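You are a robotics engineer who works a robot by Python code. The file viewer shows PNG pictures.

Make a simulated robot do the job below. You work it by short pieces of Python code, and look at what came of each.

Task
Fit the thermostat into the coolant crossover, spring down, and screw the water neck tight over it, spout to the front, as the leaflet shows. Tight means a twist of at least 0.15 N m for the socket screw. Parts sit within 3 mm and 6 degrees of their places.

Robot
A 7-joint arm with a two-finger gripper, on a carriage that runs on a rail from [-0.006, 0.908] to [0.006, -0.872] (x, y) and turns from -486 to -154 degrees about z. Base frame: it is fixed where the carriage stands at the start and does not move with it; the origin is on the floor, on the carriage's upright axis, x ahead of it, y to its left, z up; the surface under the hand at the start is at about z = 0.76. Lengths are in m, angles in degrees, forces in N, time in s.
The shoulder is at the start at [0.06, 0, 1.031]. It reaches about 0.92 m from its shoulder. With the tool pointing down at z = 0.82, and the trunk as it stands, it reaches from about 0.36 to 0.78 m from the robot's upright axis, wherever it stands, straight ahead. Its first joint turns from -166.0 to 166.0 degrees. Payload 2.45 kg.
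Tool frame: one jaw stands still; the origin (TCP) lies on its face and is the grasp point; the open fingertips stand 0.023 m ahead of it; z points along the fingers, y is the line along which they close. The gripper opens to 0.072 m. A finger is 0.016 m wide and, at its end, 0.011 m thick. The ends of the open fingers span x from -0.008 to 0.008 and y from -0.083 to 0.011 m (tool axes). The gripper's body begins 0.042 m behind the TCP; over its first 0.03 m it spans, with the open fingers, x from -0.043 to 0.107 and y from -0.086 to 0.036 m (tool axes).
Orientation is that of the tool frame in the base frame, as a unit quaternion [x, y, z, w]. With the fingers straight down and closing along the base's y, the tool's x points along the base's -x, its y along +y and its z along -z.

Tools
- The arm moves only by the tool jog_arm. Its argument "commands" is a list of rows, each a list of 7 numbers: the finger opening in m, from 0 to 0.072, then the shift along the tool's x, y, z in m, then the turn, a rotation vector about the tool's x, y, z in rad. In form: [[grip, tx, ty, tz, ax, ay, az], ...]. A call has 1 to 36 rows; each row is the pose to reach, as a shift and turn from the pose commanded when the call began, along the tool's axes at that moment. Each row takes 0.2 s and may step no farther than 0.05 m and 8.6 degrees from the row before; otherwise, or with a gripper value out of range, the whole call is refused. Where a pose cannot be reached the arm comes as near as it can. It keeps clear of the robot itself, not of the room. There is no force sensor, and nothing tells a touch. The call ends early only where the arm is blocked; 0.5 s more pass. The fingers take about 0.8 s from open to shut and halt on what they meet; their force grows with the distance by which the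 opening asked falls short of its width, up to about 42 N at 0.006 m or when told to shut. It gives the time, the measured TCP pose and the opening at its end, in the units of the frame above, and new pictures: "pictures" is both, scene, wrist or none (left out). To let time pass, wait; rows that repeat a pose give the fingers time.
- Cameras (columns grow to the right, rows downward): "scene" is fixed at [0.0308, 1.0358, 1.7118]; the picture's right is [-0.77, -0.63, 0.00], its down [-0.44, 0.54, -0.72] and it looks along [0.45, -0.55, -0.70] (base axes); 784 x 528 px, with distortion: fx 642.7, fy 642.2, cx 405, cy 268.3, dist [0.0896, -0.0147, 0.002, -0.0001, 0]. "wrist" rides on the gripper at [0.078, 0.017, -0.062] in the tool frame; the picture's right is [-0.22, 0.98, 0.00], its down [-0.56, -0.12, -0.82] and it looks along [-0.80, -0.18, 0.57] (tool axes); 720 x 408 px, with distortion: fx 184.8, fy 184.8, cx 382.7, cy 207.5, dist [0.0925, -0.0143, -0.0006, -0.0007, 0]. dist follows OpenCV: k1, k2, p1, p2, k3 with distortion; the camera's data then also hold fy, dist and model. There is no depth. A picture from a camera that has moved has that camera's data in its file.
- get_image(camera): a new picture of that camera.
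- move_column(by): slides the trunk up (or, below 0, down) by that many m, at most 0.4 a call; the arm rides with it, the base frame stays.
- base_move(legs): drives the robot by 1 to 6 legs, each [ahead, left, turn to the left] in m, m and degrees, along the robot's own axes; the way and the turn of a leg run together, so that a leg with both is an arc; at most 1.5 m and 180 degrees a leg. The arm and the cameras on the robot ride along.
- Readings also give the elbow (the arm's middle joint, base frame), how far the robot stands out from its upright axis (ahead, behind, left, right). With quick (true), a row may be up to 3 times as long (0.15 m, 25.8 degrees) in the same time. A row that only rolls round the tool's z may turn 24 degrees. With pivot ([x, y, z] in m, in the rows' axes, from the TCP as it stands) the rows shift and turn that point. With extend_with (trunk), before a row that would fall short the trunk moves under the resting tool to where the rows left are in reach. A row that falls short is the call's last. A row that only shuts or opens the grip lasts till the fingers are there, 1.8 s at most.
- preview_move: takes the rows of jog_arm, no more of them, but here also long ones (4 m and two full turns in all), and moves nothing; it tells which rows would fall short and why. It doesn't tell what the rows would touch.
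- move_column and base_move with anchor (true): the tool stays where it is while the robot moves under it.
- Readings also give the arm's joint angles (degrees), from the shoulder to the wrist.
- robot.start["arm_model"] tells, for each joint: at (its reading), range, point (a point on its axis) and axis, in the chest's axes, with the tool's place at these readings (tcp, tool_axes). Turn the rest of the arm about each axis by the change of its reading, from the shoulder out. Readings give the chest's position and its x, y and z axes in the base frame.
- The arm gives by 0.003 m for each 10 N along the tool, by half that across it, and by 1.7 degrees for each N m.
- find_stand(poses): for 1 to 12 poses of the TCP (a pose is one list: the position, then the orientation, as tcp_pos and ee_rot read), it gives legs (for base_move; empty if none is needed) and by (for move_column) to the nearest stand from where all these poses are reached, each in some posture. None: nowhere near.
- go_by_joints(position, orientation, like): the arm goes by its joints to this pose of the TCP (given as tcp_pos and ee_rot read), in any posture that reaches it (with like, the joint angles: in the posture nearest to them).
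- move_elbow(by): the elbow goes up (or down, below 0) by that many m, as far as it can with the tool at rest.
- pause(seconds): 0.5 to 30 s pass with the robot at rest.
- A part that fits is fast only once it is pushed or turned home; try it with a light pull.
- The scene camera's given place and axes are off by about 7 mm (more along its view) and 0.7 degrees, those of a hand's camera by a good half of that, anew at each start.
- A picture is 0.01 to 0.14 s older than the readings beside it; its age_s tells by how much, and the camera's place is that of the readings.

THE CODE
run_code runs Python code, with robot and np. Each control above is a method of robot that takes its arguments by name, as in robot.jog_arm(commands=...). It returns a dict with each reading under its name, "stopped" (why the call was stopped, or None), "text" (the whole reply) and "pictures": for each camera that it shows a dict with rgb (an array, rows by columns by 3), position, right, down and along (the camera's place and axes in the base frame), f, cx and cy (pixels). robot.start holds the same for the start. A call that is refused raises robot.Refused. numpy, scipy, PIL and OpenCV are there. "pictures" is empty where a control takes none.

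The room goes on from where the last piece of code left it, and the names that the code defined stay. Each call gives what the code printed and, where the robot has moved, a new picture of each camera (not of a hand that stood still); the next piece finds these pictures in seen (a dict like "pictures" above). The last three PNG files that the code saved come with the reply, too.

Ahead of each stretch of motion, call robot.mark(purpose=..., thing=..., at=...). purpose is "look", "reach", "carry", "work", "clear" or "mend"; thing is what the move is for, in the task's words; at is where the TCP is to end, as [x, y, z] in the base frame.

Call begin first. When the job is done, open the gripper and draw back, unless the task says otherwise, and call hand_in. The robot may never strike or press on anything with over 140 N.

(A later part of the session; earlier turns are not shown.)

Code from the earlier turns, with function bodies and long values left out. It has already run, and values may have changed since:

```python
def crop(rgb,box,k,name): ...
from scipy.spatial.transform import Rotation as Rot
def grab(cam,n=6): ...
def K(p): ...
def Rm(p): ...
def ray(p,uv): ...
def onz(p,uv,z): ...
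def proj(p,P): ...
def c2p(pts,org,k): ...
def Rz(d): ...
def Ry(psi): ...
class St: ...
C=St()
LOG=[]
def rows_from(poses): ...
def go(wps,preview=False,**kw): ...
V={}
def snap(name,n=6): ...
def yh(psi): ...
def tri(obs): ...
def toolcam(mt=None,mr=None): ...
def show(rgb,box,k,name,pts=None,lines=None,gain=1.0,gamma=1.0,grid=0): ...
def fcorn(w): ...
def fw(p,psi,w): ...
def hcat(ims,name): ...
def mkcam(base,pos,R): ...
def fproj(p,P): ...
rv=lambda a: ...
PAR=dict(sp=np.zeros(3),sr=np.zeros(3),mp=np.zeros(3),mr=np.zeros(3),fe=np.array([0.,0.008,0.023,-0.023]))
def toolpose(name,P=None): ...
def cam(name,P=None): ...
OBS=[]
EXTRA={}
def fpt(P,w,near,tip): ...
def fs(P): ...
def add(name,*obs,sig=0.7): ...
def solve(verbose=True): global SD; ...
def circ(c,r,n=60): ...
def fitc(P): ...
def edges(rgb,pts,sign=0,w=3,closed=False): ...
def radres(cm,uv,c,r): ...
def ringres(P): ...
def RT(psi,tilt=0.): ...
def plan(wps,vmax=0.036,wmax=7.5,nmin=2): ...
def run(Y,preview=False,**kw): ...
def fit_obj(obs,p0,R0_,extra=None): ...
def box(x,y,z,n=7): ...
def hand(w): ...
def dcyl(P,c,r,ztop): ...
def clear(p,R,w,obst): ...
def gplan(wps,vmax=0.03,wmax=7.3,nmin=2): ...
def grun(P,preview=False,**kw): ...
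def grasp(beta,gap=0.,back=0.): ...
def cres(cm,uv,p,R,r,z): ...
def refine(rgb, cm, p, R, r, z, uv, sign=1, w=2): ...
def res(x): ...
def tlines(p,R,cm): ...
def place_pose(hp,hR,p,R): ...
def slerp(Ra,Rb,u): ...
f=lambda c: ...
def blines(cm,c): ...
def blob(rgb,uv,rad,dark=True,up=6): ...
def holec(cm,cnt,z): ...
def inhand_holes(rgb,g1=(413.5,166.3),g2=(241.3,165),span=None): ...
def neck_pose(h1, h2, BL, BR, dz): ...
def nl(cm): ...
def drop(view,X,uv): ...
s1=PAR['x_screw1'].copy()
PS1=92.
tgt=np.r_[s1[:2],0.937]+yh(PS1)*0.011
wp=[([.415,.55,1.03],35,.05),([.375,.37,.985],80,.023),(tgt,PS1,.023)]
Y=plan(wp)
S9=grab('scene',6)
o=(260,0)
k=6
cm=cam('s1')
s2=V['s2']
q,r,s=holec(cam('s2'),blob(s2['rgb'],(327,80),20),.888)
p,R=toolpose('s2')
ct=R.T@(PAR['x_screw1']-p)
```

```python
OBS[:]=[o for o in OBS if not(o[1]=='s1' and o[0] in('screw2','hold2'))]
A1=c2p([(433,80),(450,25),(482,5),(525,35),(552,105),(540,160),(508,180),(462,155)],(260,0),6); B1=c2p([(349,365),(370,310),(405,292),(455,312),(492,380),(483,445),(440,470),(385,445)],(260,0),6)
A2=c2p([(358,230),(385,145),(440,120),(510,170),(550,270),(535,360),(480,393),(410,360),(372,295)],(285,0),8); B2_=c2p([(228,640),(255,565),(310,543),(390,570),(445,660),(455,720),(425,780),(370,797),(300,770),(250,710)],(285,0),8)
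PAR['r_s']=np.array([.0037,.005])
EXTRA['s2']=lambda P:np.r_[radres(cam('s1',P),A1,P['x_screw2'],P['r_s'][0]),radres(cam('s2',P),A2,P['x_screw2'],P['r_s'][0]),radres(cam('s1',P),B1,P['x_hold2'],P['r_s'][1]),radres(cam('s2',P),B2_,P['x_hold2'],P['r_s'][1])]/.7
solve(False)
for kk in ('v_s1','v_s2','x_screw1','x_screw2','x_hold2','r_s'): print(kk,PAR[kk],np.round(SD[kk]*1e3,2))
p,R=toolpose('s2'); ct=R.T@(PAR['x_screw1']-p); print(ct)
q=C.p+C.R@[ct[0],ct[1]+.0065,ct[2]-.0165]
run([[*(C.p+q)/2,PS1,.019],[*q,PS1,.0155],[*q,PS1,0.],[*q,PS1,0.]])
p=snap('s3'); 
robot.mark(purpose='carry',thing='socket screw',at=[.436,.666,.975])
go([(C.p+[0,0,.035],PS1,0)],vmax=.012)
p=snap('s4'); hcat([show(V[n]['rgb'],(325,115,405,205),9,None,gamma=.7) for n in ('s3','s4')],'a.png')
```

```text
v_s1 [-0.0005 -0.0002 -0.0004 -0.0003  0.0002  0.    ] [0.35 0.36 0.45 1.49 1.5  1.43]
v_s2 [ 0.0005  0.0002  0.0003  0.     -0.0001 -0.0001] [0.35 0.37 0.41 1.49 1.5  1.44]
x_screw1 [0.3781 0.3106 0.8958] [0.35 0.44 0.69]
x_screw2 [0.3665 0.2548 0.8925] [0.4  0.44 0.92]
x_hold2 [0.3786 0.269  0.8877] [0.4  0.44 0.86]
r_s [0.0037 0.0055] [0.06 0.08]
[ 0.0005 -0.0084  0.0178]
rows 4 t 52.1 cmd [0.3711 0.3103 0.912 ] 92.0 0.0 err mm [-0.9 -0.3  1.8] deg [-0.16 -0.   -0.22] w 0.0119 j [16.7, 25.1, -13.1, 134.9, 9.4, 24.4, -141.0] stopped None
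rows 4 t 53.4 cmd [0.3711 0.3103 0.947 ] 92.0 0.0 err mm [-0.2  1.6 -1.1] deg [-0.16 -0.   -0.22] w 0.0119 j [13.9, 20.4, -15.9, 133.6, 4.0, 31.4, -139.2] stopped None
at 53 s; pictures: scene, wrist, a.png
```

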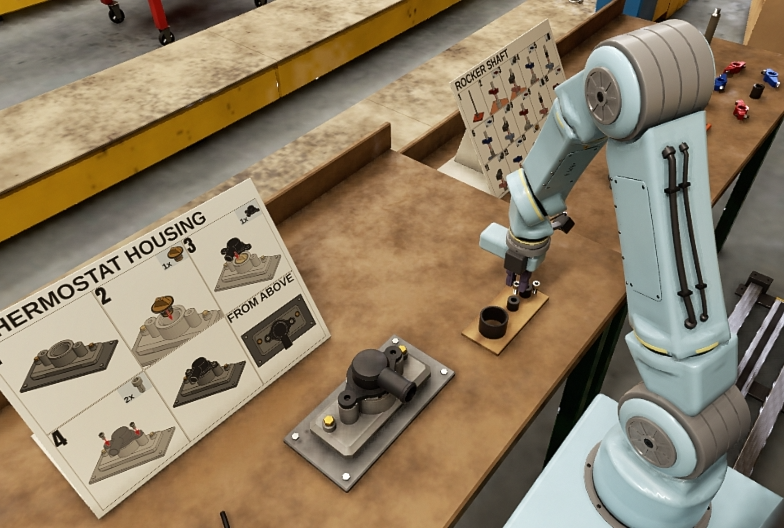

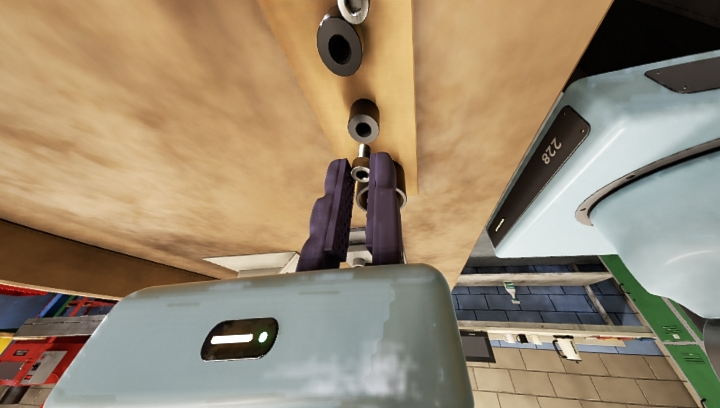

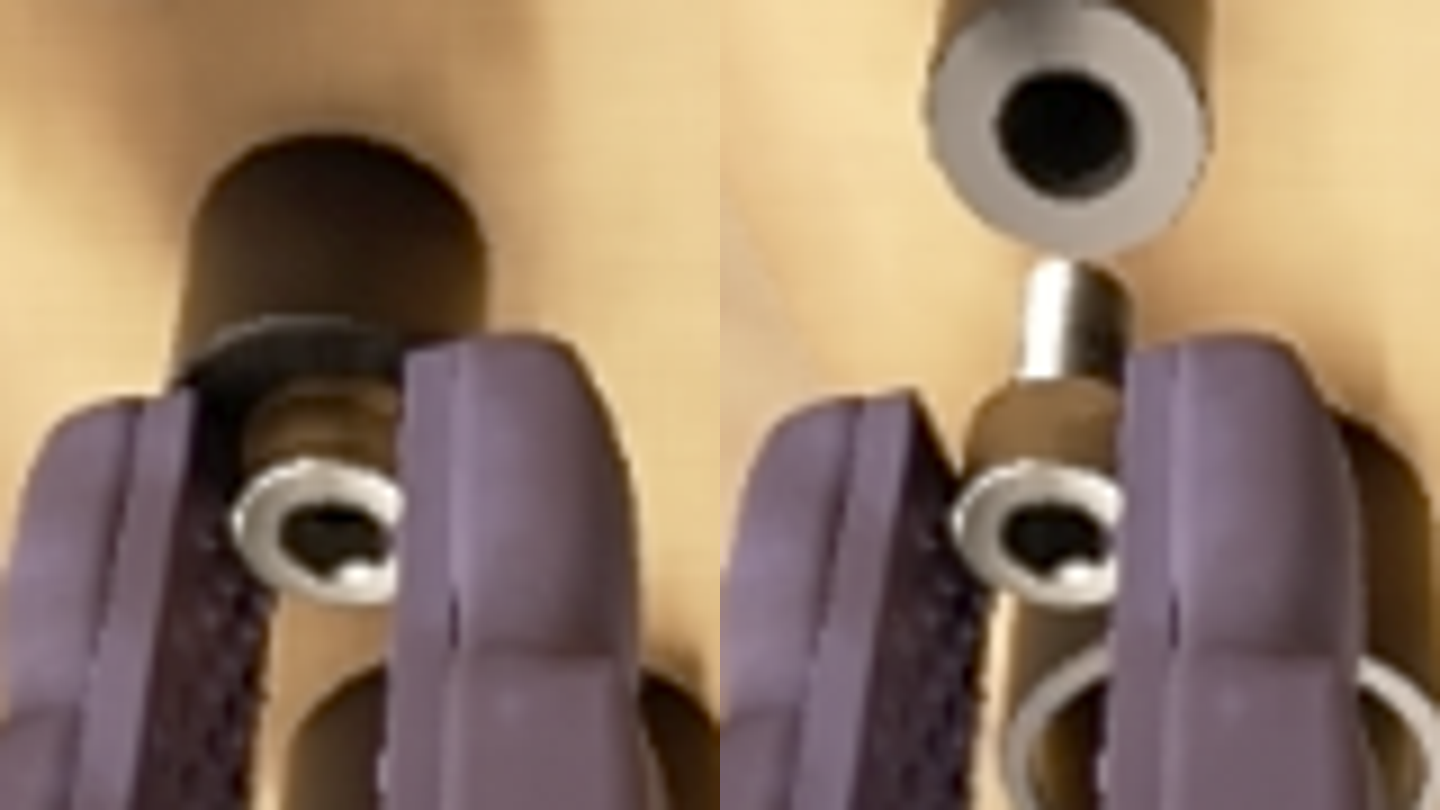

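```python
tcm=cam('T')
def ony(cm,uv,y):
    d=ray(cm,[uv])[0]; return cm['position']+d*(y-cm['position'][1])/d[1]
def slines(cm,top,L=.026):
    return [fproj(cm,circ(top+[0,0,z],r)) for z,r in((0,.0062),(.008,.0065),(L,.0034),(L-.001,.004))]
print(ony(tcm,(361.4,173.7),-.006),ony(tcm,(361.4,173.7),-.0065))
d=ray(tcm,[(361.4,173.7)])[0]; hs=tcm['position']+d*(.0166-tcm['position'][2])/d[2]; print(hs)
show(V['s4']['rgb'],(335,130,395,195),14,'b.png',gamma=.7,lines=slines(tcm,hs))
tipT=hs+[0,0,.026]; PSI0=160.
EL=PAR['x_earL'].copy()
tgt=EL+[0,0,.008]-Ry(PSI0)@tipT
wp=[([.385,.40,1.01],105,0),([.425,.60,1.04],145,0),(tgt+[0,-.004,.03],PSI0-1,0),(tgt,PSI0,0)]
Y=plan(wp,vmax=.028); print(len(Y),tgt); run(Y,True)
run(Y)
p=snap('s5'); cm=cam('s5')
def el(cm): return [fproj(cm,circ(PAR[n],r)) for n in('x_earL','x_earR') for r in (.0047,.0134)]+[fproj(cm,circ(PAR[n],.0142)) for n in('x_bossL','x_bossR')]
show(p['rgb'],(310,70,560,210),6,'a.png',gamma=.6,lines=el(cm)+slines(tcm,hs))
```

```text
[ 0.0005 -0.006   0.0164] [-0.0008 -0.0065  0.0178]
[ 0.0003 -0.0061  0.0166]
17 [0.4335 0.6669 0.994 ]
every row is in reach
rows 17 t 57.3 cmd [0.4335 0.6669 0.994 ] 160.0 0.0 err mm [-0.7  0.3 -0.5] deg [-0.09  0.13 -0.04] w 0.0119 j [-23.2, 21.3, 4.8, 117.8, -15.2, 47.7, -142.5] stopped None
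at 57 s; pictures: scene, wrist, b.png, a.png
```

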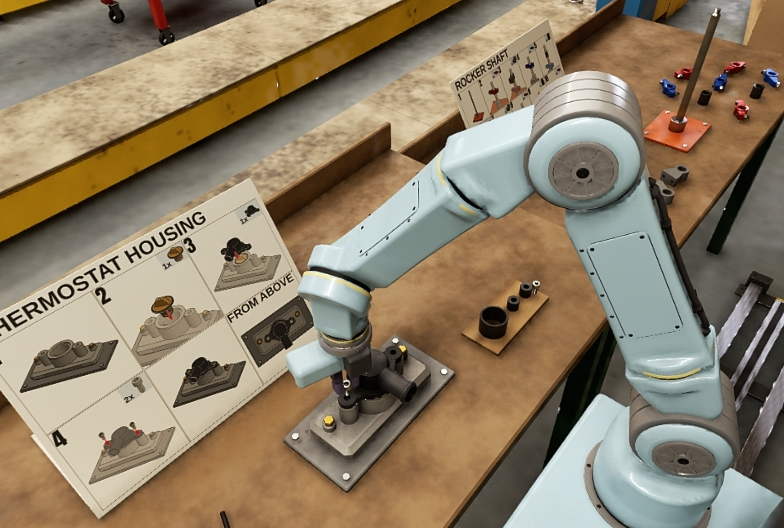

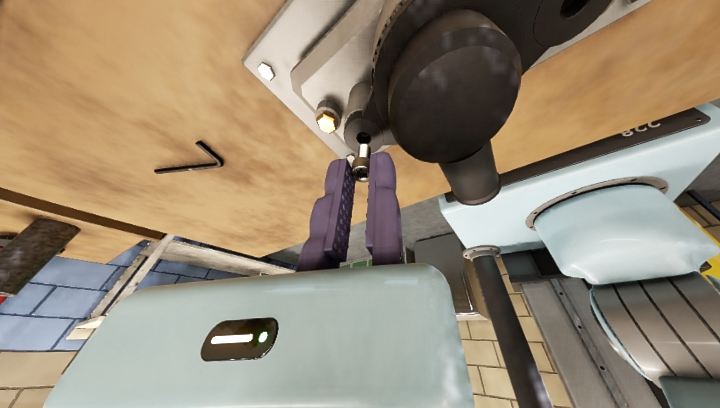

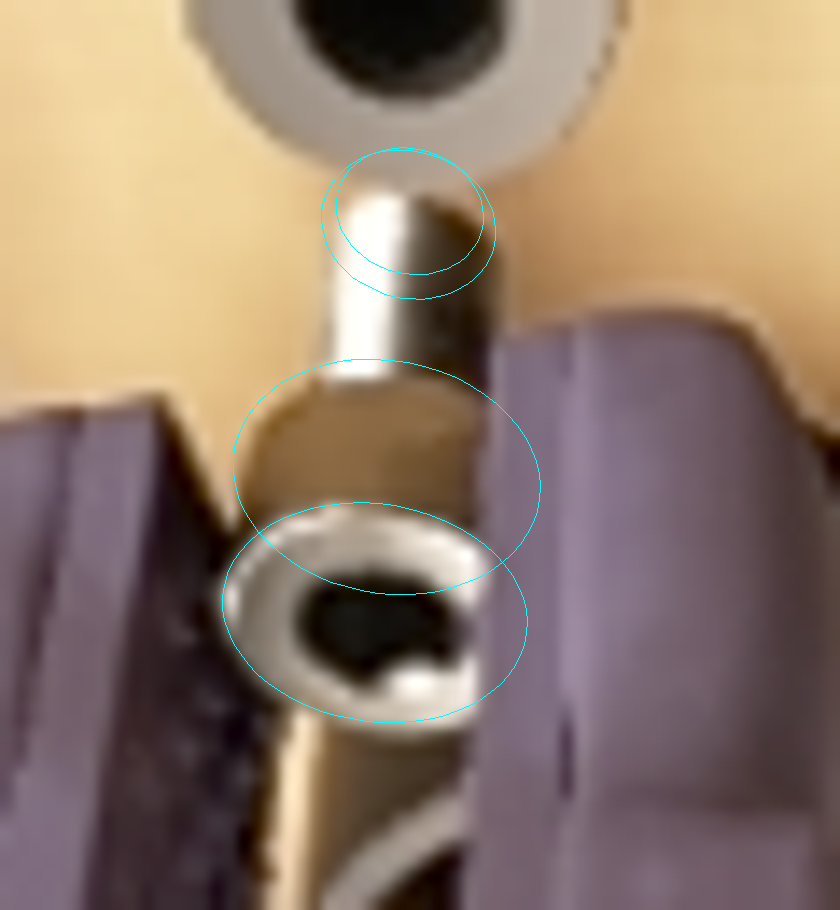

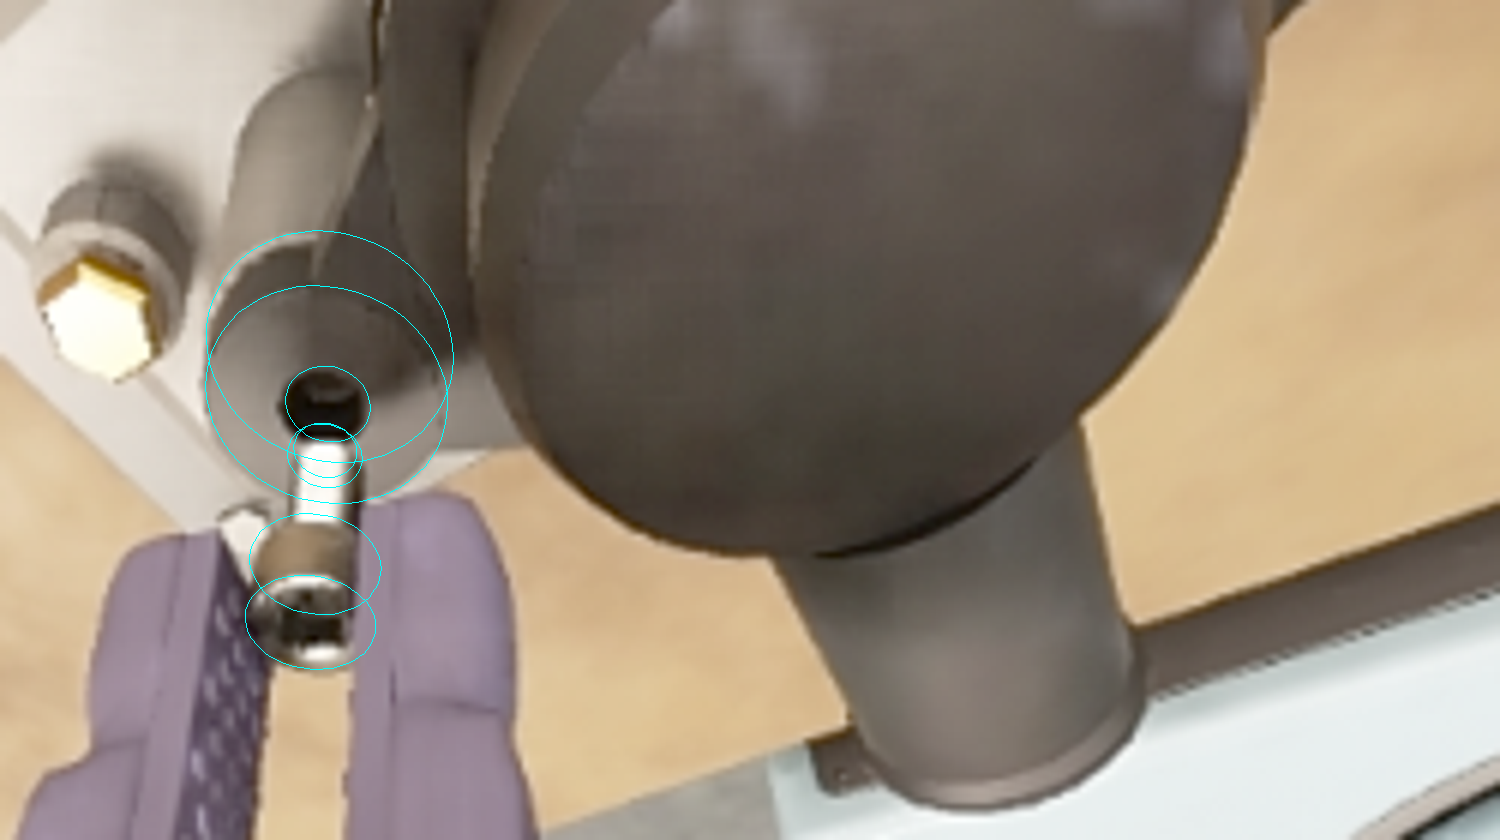

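```python
s5=V['s5'];o=(310,70);k=6
add('earL',('s5',c2p((323,405),o,k)),sig=.4); add('brassL',('s5',c2p((99,325),o,k)),sig=.5)
add('boltC',('s5',tuple(blob(s5['rgb'],(266,72),12,False).mean(0))),sig=1.)
solve(False)
for kk in ('mp','v_s5','x_earL','x_bossL','x_earR','x_bossR'): print(kk,PAR[kk],np.round(SD[kk]*1e3,2))
p,R=toolpose('s5'); print(R.T@(PAR['x_earL']-p),R.T@(PAR['x_bossL']-p))
S10=grab('scene',10)
a=show(S10['rgb'],(332,368,364,412),20,None,gamma=.7); b=show(S10['rgb'],(332,368,364,412),20,None,gamma=.7,lines=[fproj(cam('S'),p+circ(hs+[0,0,z],r)@R.T) for z,r in((0,.0062),(.008,.0065),(.026,.0034))]+[fproj(cam('S'),circ(PAR['x_earL'],.0047))]); hcat([a,b],'a.png')
cm=cam('s5'); show(s5['rgb'],(480,0,660,80),8,'b.png',gamma=.5,lines=el(cm))
hcat([show(s5['rgb'],(340,115,390,190),14,None,gamma=.6),show(V['t3']['rgb'],(330,200,370,245),22,None,gamma=.7)],'c.png')
```

```text
mp [-0.0054  0.0049  0.0017] [0.4  0.31 0.61]
v_s5 [-0.0003 -0.0003 -0.0002 -0.0005  0.0003  0.    ] [0.43 0.41 0.47 1.51 1.49 1.49]
x_earL [0.4361 0.6726 0.9436] [0.37 0.34 0.69]
x_bossL [0.4358 0.6729 0.9346] [0.4  0.35 0.66]
x_earR [0.4378 0.5684 0.9436] [0.45 0.53 0.72]
x_bossR [0.4368 0.5689 0.9347] [0.37 0.41 0.66]
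[ 0.0006 -0.0067  0.0502] [ 0.0002 -0.0069  0.0591]
at 57 s; pictures: a.png, b.png, c.png
```

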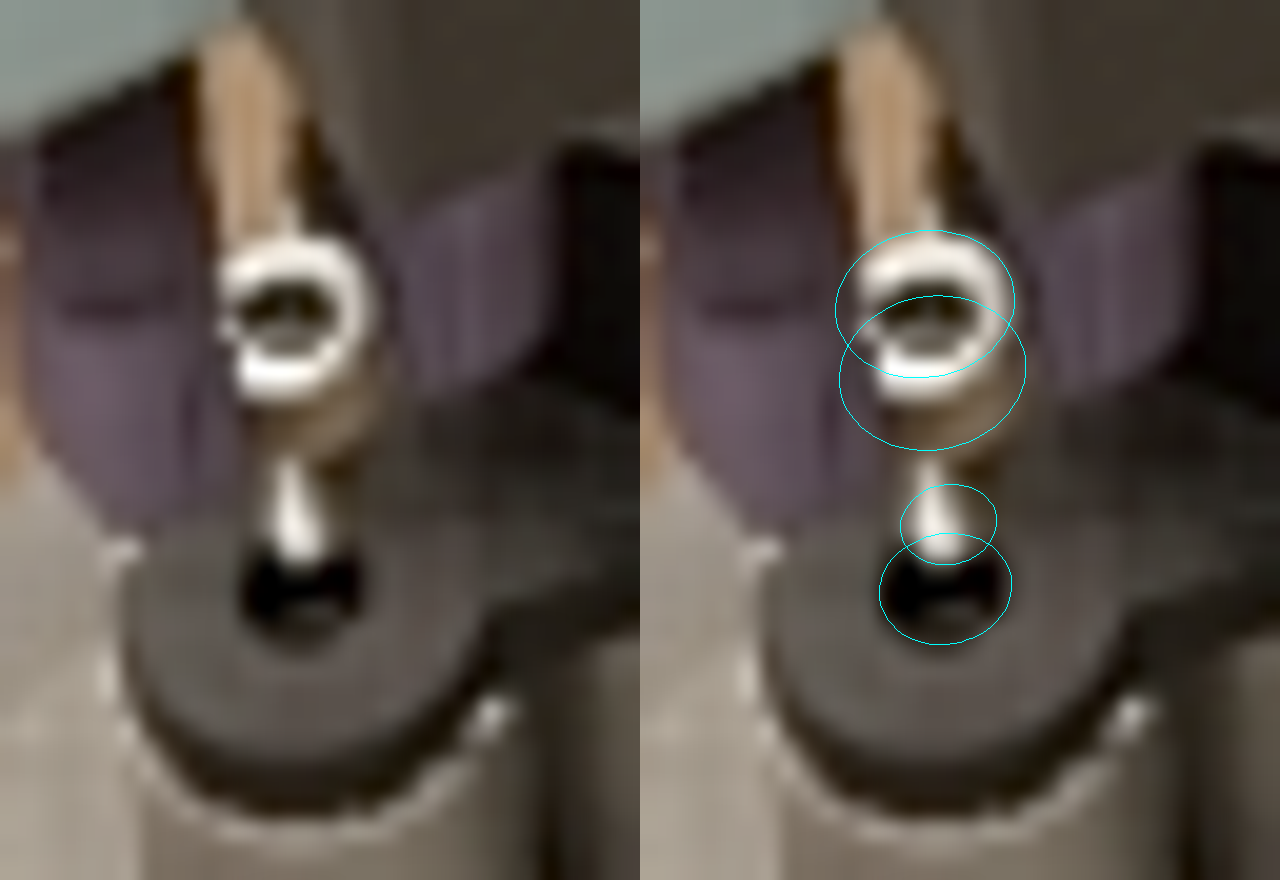

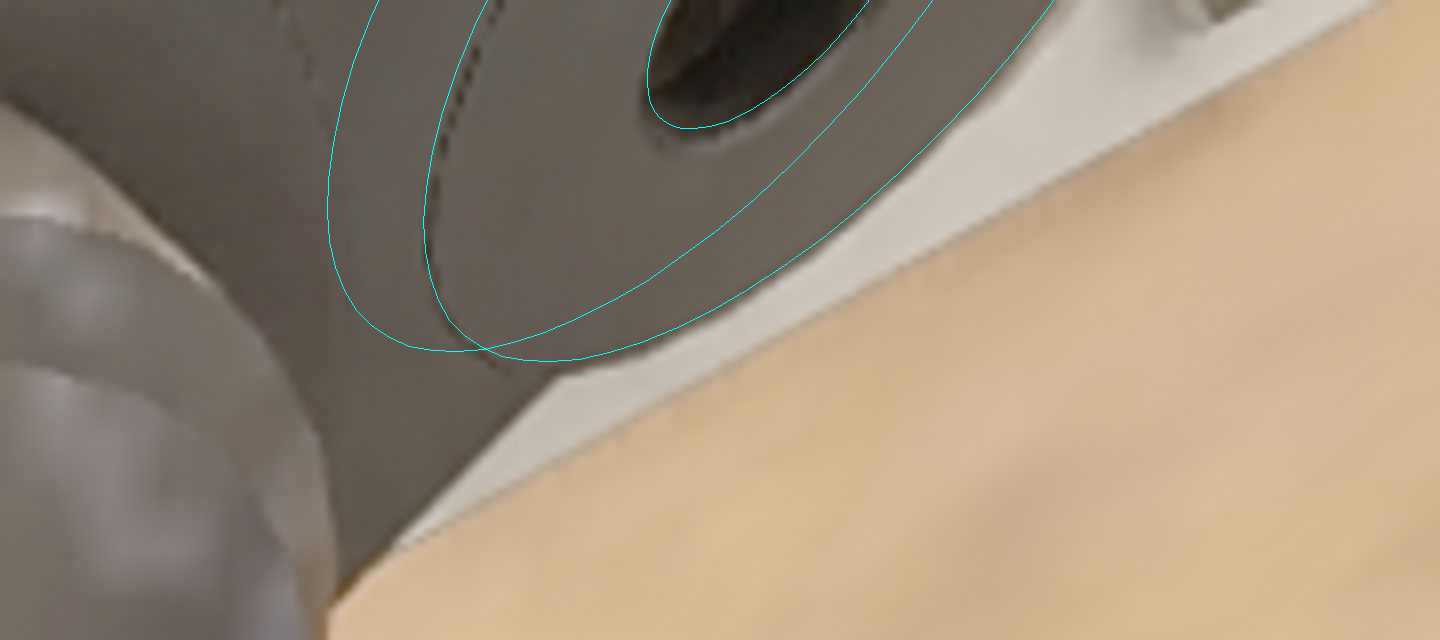

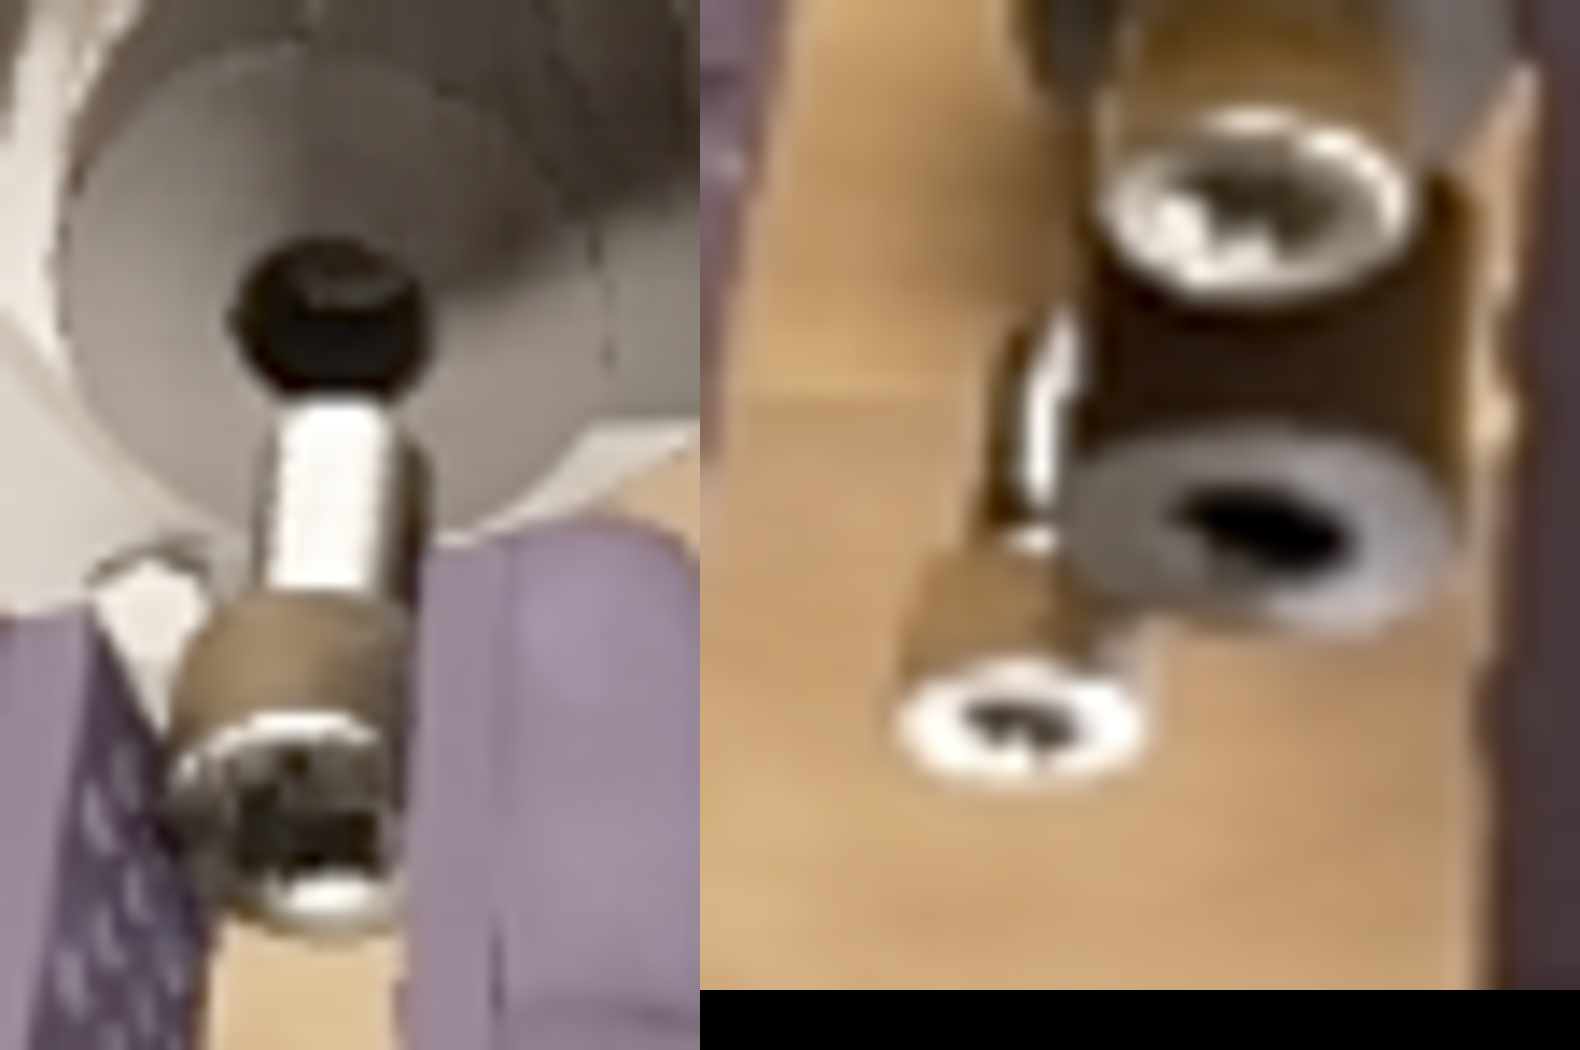

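```python
hs=np.array([-.0003,-.006,.0166])
go([(C.p+C.R@[.0009,-.0008,.004],PSI0,0),(C.p+C.R@[.0009,-.0008,.0125],PSI0,0)],vmax=.005)
p=snap('s6'); S10=grab('scene',8)
hcat([show(p['rgb'],(340,115,390,190),14,None,gamma=.6),show(S10['rgb'],(332,368,364,412),20,None,gamma=.7)],'a.png')
```

```text
rows 4 t 58.3 cmd [0.4347 0.6674 0.9815] 160.0 0.0 err mm [-1.8  0.3 -0.6] deg [-0.09  0.13 -0.04] w 0.0119 j [-23.3, 22.7, 4.8, 118.3, -14.9, 45.5, -141.5] stopped None
at 58 s; pictures: scene, wrist, a.png
```

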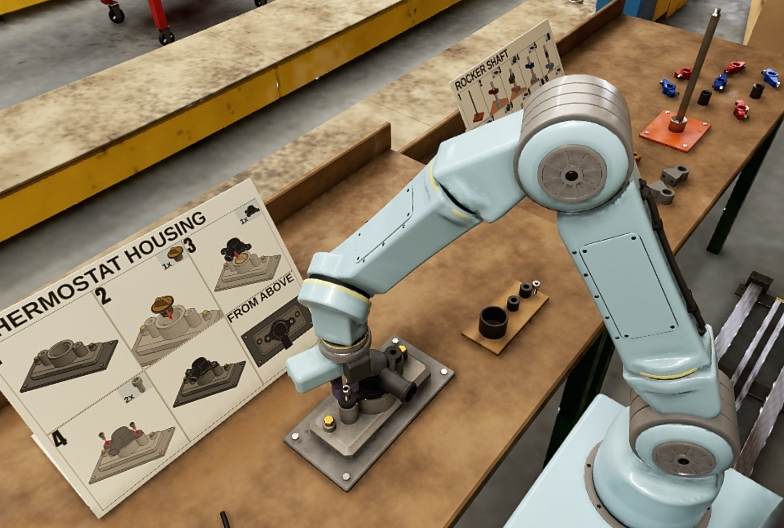

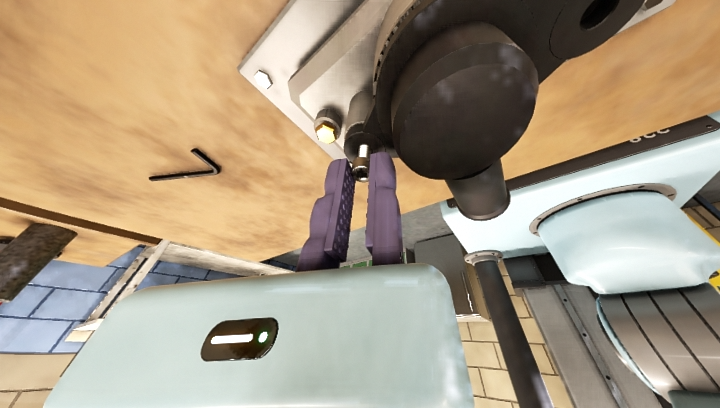

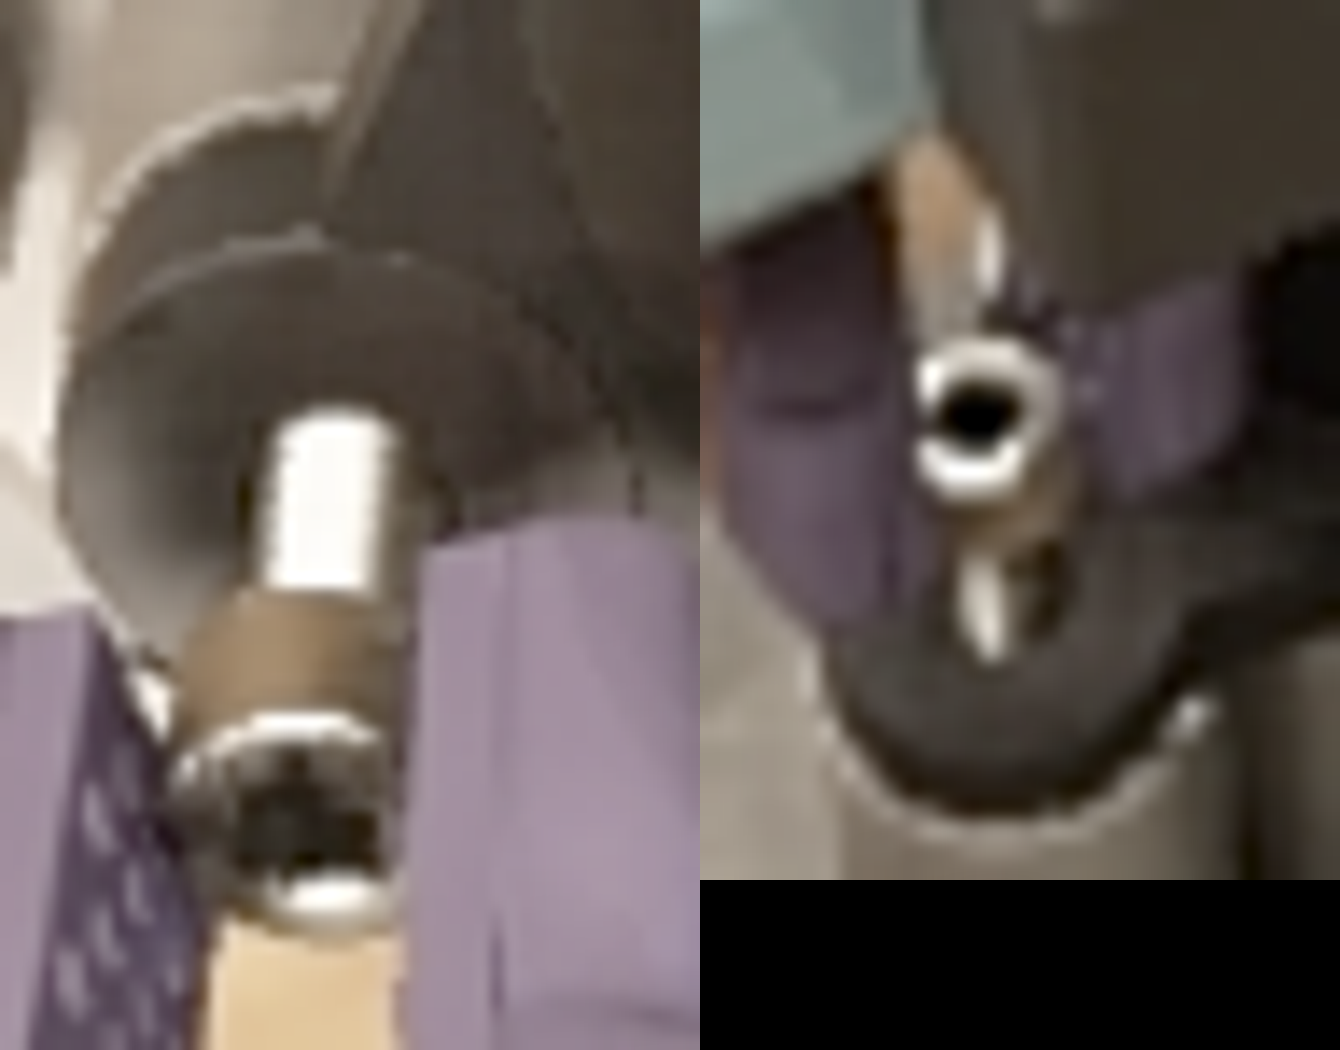

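```python
robot.mark(purpose='work',thing='socket screw',at=list(C.p-[0,0,.012]))
go([(C.p+[0,0,-.008],PSI0,0)],vmax=.004)
p=snap('s7'); S10=grab('scene',8)
def earl(cm,n): return [fproj(cm,circ(PAR['x_ear'+n],.0134)),fproj(cm,circ(PAR['x_boss'+n],.0142))]
hcat([show(V[n]['rgb'],(335,110,395,190),12,None,gamma=.6,lines=earl(cam(n),'L')) for n in('s6','s7')],'a.png'); print(p['position'],V['s6']['position'])
```

```text
rows 3 t 59.2 cmd [0.4347 0.6674 0.9735] 160.0 0.0 err mm [-0.5 -0.2  0.1] deg [ 0.    0.   -0.04] w 0.0119 j [-23.2, 23.4, 4.8, 118.9, -14.6, 44.1, -141.1] stopped None
[0.5014 0.624  1.0373] [0.5029 0.6244 1.0441]
at 59 s; pictures: scene, wrist, a.png
```

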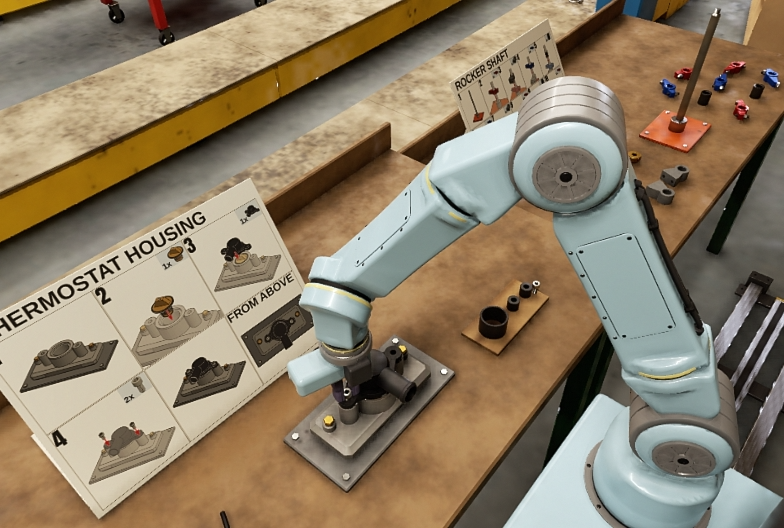

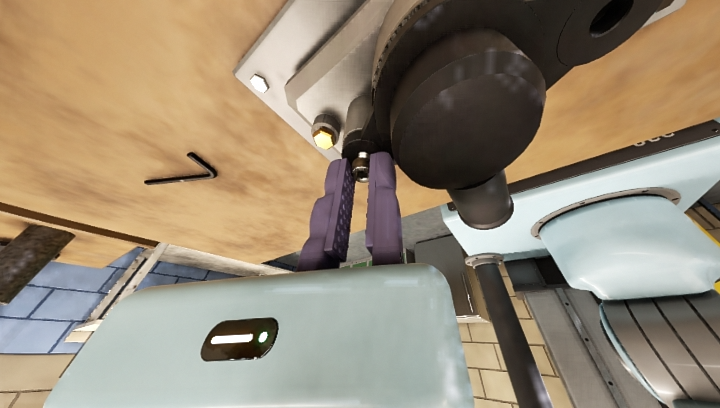

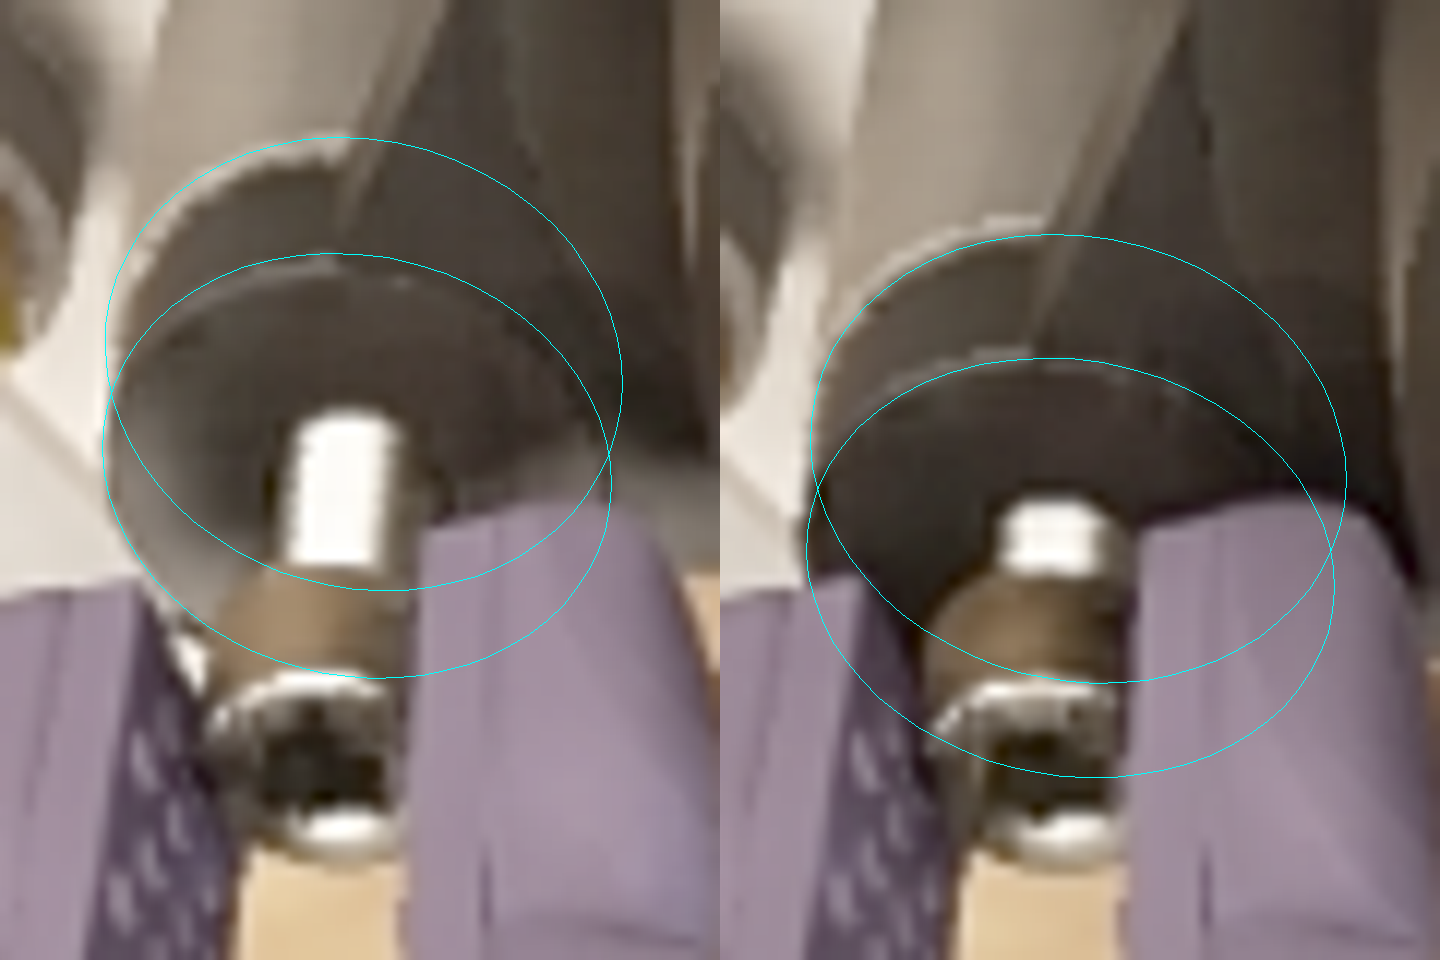

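```python
PIV=np.array([0,-.006,0.])
def spin(dpsi,dz=0.,g=None,piv=PIV,step=23.5,pre=[],post=[],preview=False):
    """turn about the vertical through piv (tool frame); dpsi<0 is clockwise from above. pre/post: extra rows (grip, shift in base axes)"""
    g=C.g if g is None else g
    n=int(np.ceil(abs(dpsi)/step))+1
    w=np.r_[.5,np.ones(n-2),.5] if n>2 else np.ones(n); u=np.cumsum(w)/w.sum()
    rows=[]; sh=np.zeros(3)
    for gg,s in pre: sh=np.array(s,float); rows.append([gg,*(C.R.T@sh),0,0,0])
    for x in u: rows.append([g,*(C.R.T@(sh+[0,0,dz*x])),0,0,-np.radians(dpsi*x)])
    sh=sh+[0,0,dz]; s0=sh.copy(); gl=g
    for gg,s in post: sh=s0+s; gl=gg; rows.append([gg,*(C.R.T@sh),0,0,-np.radians(dpsi)])
    rows=[[float(v) for v in r] for r in rows]
    if preview: print(robot.preview_move(commands=rows,pivot=list(map(float,piv)))['text']); return
    out=robot.jog_arm(commands=rows,pivot=list(map(float,piv)))
    ax=C.p+C.R@piv+sh; C.psi+=dpsi; C.R=Rz(dpsi)@C.R; C.p=ax-C.R@piv; C.g=gl
    e=Rot.from_matrix(Rot.from_quat(out['ee_rot']).as_matrix()@C.R.T).as_rotvec(degrees=True)
    LOG.append((C.p.copy(),C.psi,np.array(out['tcp_pos']),np.array(out['ee_rot'])))
    print('rows',len(rows),'t',out['time_s'],'cmd',C.p,round(C.psi,2),'err mm',np.round((np.array(out['tcp_pos'])-C.p)*1e3,1),'deg',np.round(e,2),'w',out['width'],'j',out['joint angles'],'stopped',out['stopped'])
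    if out['stopped']: print(out['text'])
    return out
spin(-310,-.0012,preview=True)
spin(-310,-.0012)
p=snap('s8')
hcat([show(V[n]['rgb'],(335,110,395,190),12,None,gamma=.6,lines=earl(cam(n),'L')) for n in('s7','s8')],'a.png'); print(p['position'])
```

```text
every row is in reach
Traceback (most recent call last):
  File "code48", line 23, in <module>
    spin(-310,-.0012)
    ~~~~^^^^^^^^^^^^^
  File "code48", line 15, in spin
    out=robot.jog_arm(commands=rows,pivot=list(map(float,piv)))
Refused: row 2 steps farther than a row can; nothing moved
at 59 s; pictures: scene, wrist
```

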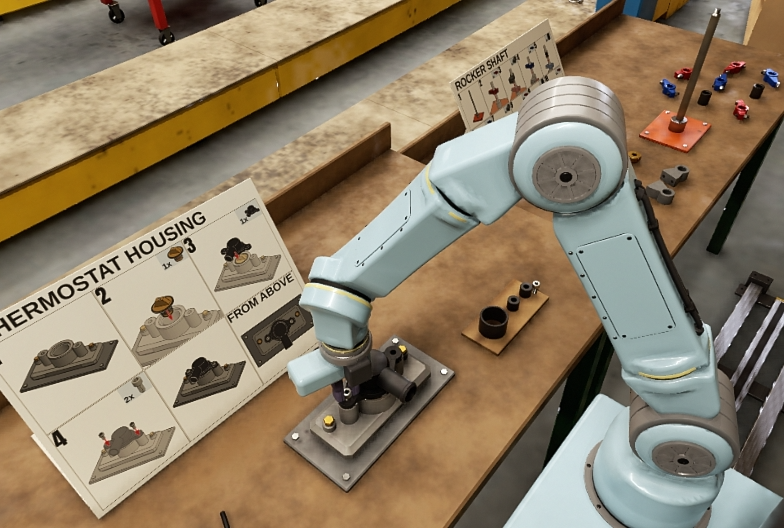

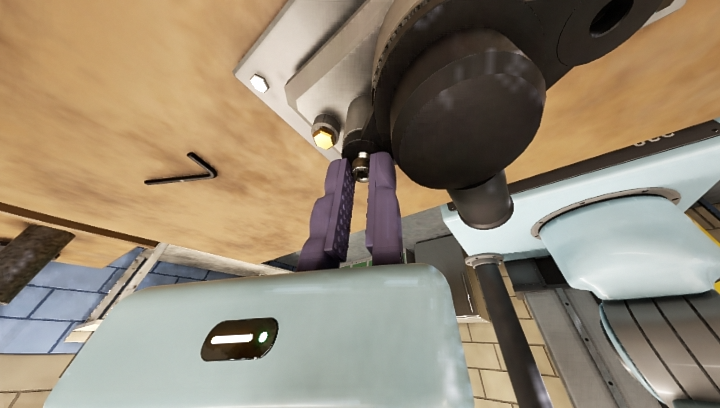

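```python
spin(-310,-.0012,step=18.5)
p=snap('s8')
hcat([show(V[n]['rgb'],(335,110,395,190),12,None,gamma=.6,lines=earl(cam(n),'L')) for n in('s7','s8')],'a.png'); print(p['position'])
```

```text
rows 18 t 63.2 cmd [0.4397 0.6678 0.9723] -150.0 err mm [-1.  -0.1  1.1] deg [-0.03  0.11 -0.09] w 0.0119 j [-78.3, 52.7, -79.2, 117.9, 37.2, 77.5, 99.3] stopped None
[0.5155 0.6918 1.0366]
at 63 s; pictures: scene, wrist, a.png
```

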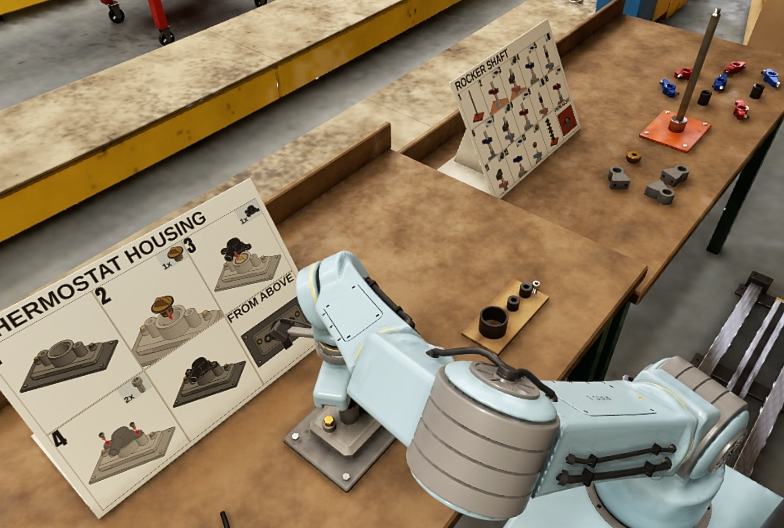

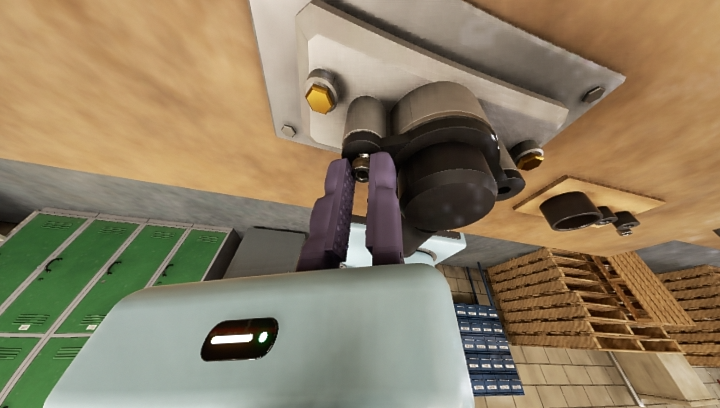

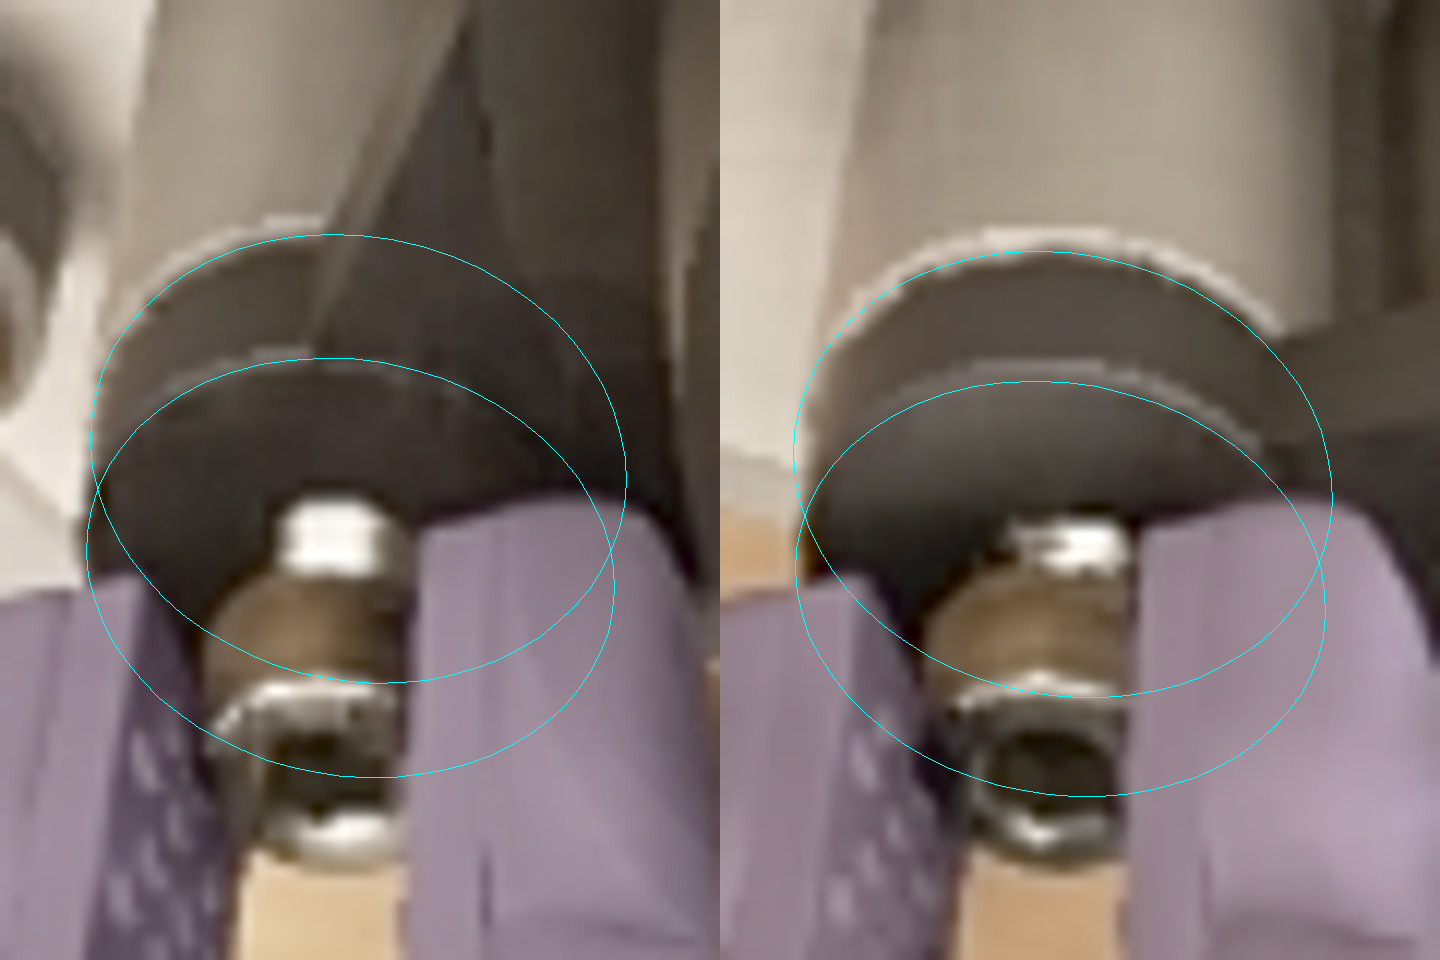

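```python
def rewind(dpsi,dz=0.,off=.0023,gopen=.017,preview=False):
    y0=C.R[:,1].copy(); y1=Rz(dpsi)@y0
    # step the still jaw off the head, then circle round it
    piv=PIV+[0,-off,0]; n=int(np.ceil(abs(dpsi)/13.6))+1
    w=np.r_[.5,np.ones(n-2),.5]; u=np.cumsum(w)/w.sum()
    R_=C.R; rows=[]; sh=y0*off+[0,0,dz]
    rows.append([gopen,0,0,0,0,0,0]); rows.append([gopen,*(R_.T@sh),0,0,0])
    for x in u: rows.append([gopen,*(R_.T@sh),0,0,-np.radians(dpsi*x)])
    s2=sh-y1*off
    rows.append([gopen,*(R_.T@s2),0,0,-np.radians(dpsi)]); rows.append([0.,*(R_.T@s2),0,0,-np.radians(dpsi)])
    rows=[[float(v) for v in r] for r in rows]
    if preview: print(len(rows),robot.preview_move(commands=rows,pivot=list(map(float,piv)))['text']); return
    out=robot.jog_arm(commands=rows,pivot=list(map(float,piv)))
    ax=C.p+C.R@piv+s2; C.psi+=dpsi; C.R=Rz(dpsi)@C.R; C.p=ax-C.R@piv; C.g=0.
    e=Rot.from_matrix(Rot.from_quat(out['ee_rot']).as_matrix()@C.R.T).as_rotvec(degrees=True)
    print('rows',len(rows),'t',out['time_s'],'axis',C.p+C.R@PIV,round(C.psi,2),'err mm',np.round((np.array(out['tcp_pos'])-C.p)*1e3,1),'deg',np.round(e,2),'w',out['width'],'j',out['joint angles'],'elbow',out['elbow'],'stopped',out['stopped'])
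    if out['stopped']: print(out['text'])
    return out
print(C.p+C.R@PIV)
rewind(335,.001,preview=True)
out=rewind(335,.001)
p=snap('s9')
hcat([show(V[n]['rgb'],(335,110,395,190),12,None,gamma=.6,lines=earl(cam(n),'L')) for n in('s8','s9')],'a.png')
spin(-375,-.0013,step=18.5,preview=True)
```

```text
[0.4367 0.673  0.9723]
30 every row is in reach
rows 30 t 70.4 axis [0.4367 0.673  0.9733] 185.0 err mm [0.3 0.2 0.5] deg [-0.22 -0.12  0.16] w 0.011 j [-17.4, 24.1, 12.0, 118.4, -19.7, 44.4, -161.7] elbow [0.2444, 0.5376, 1.388] stopped None
every row is in reach
at 70 s; pictures: scene, wrist, a.png
```

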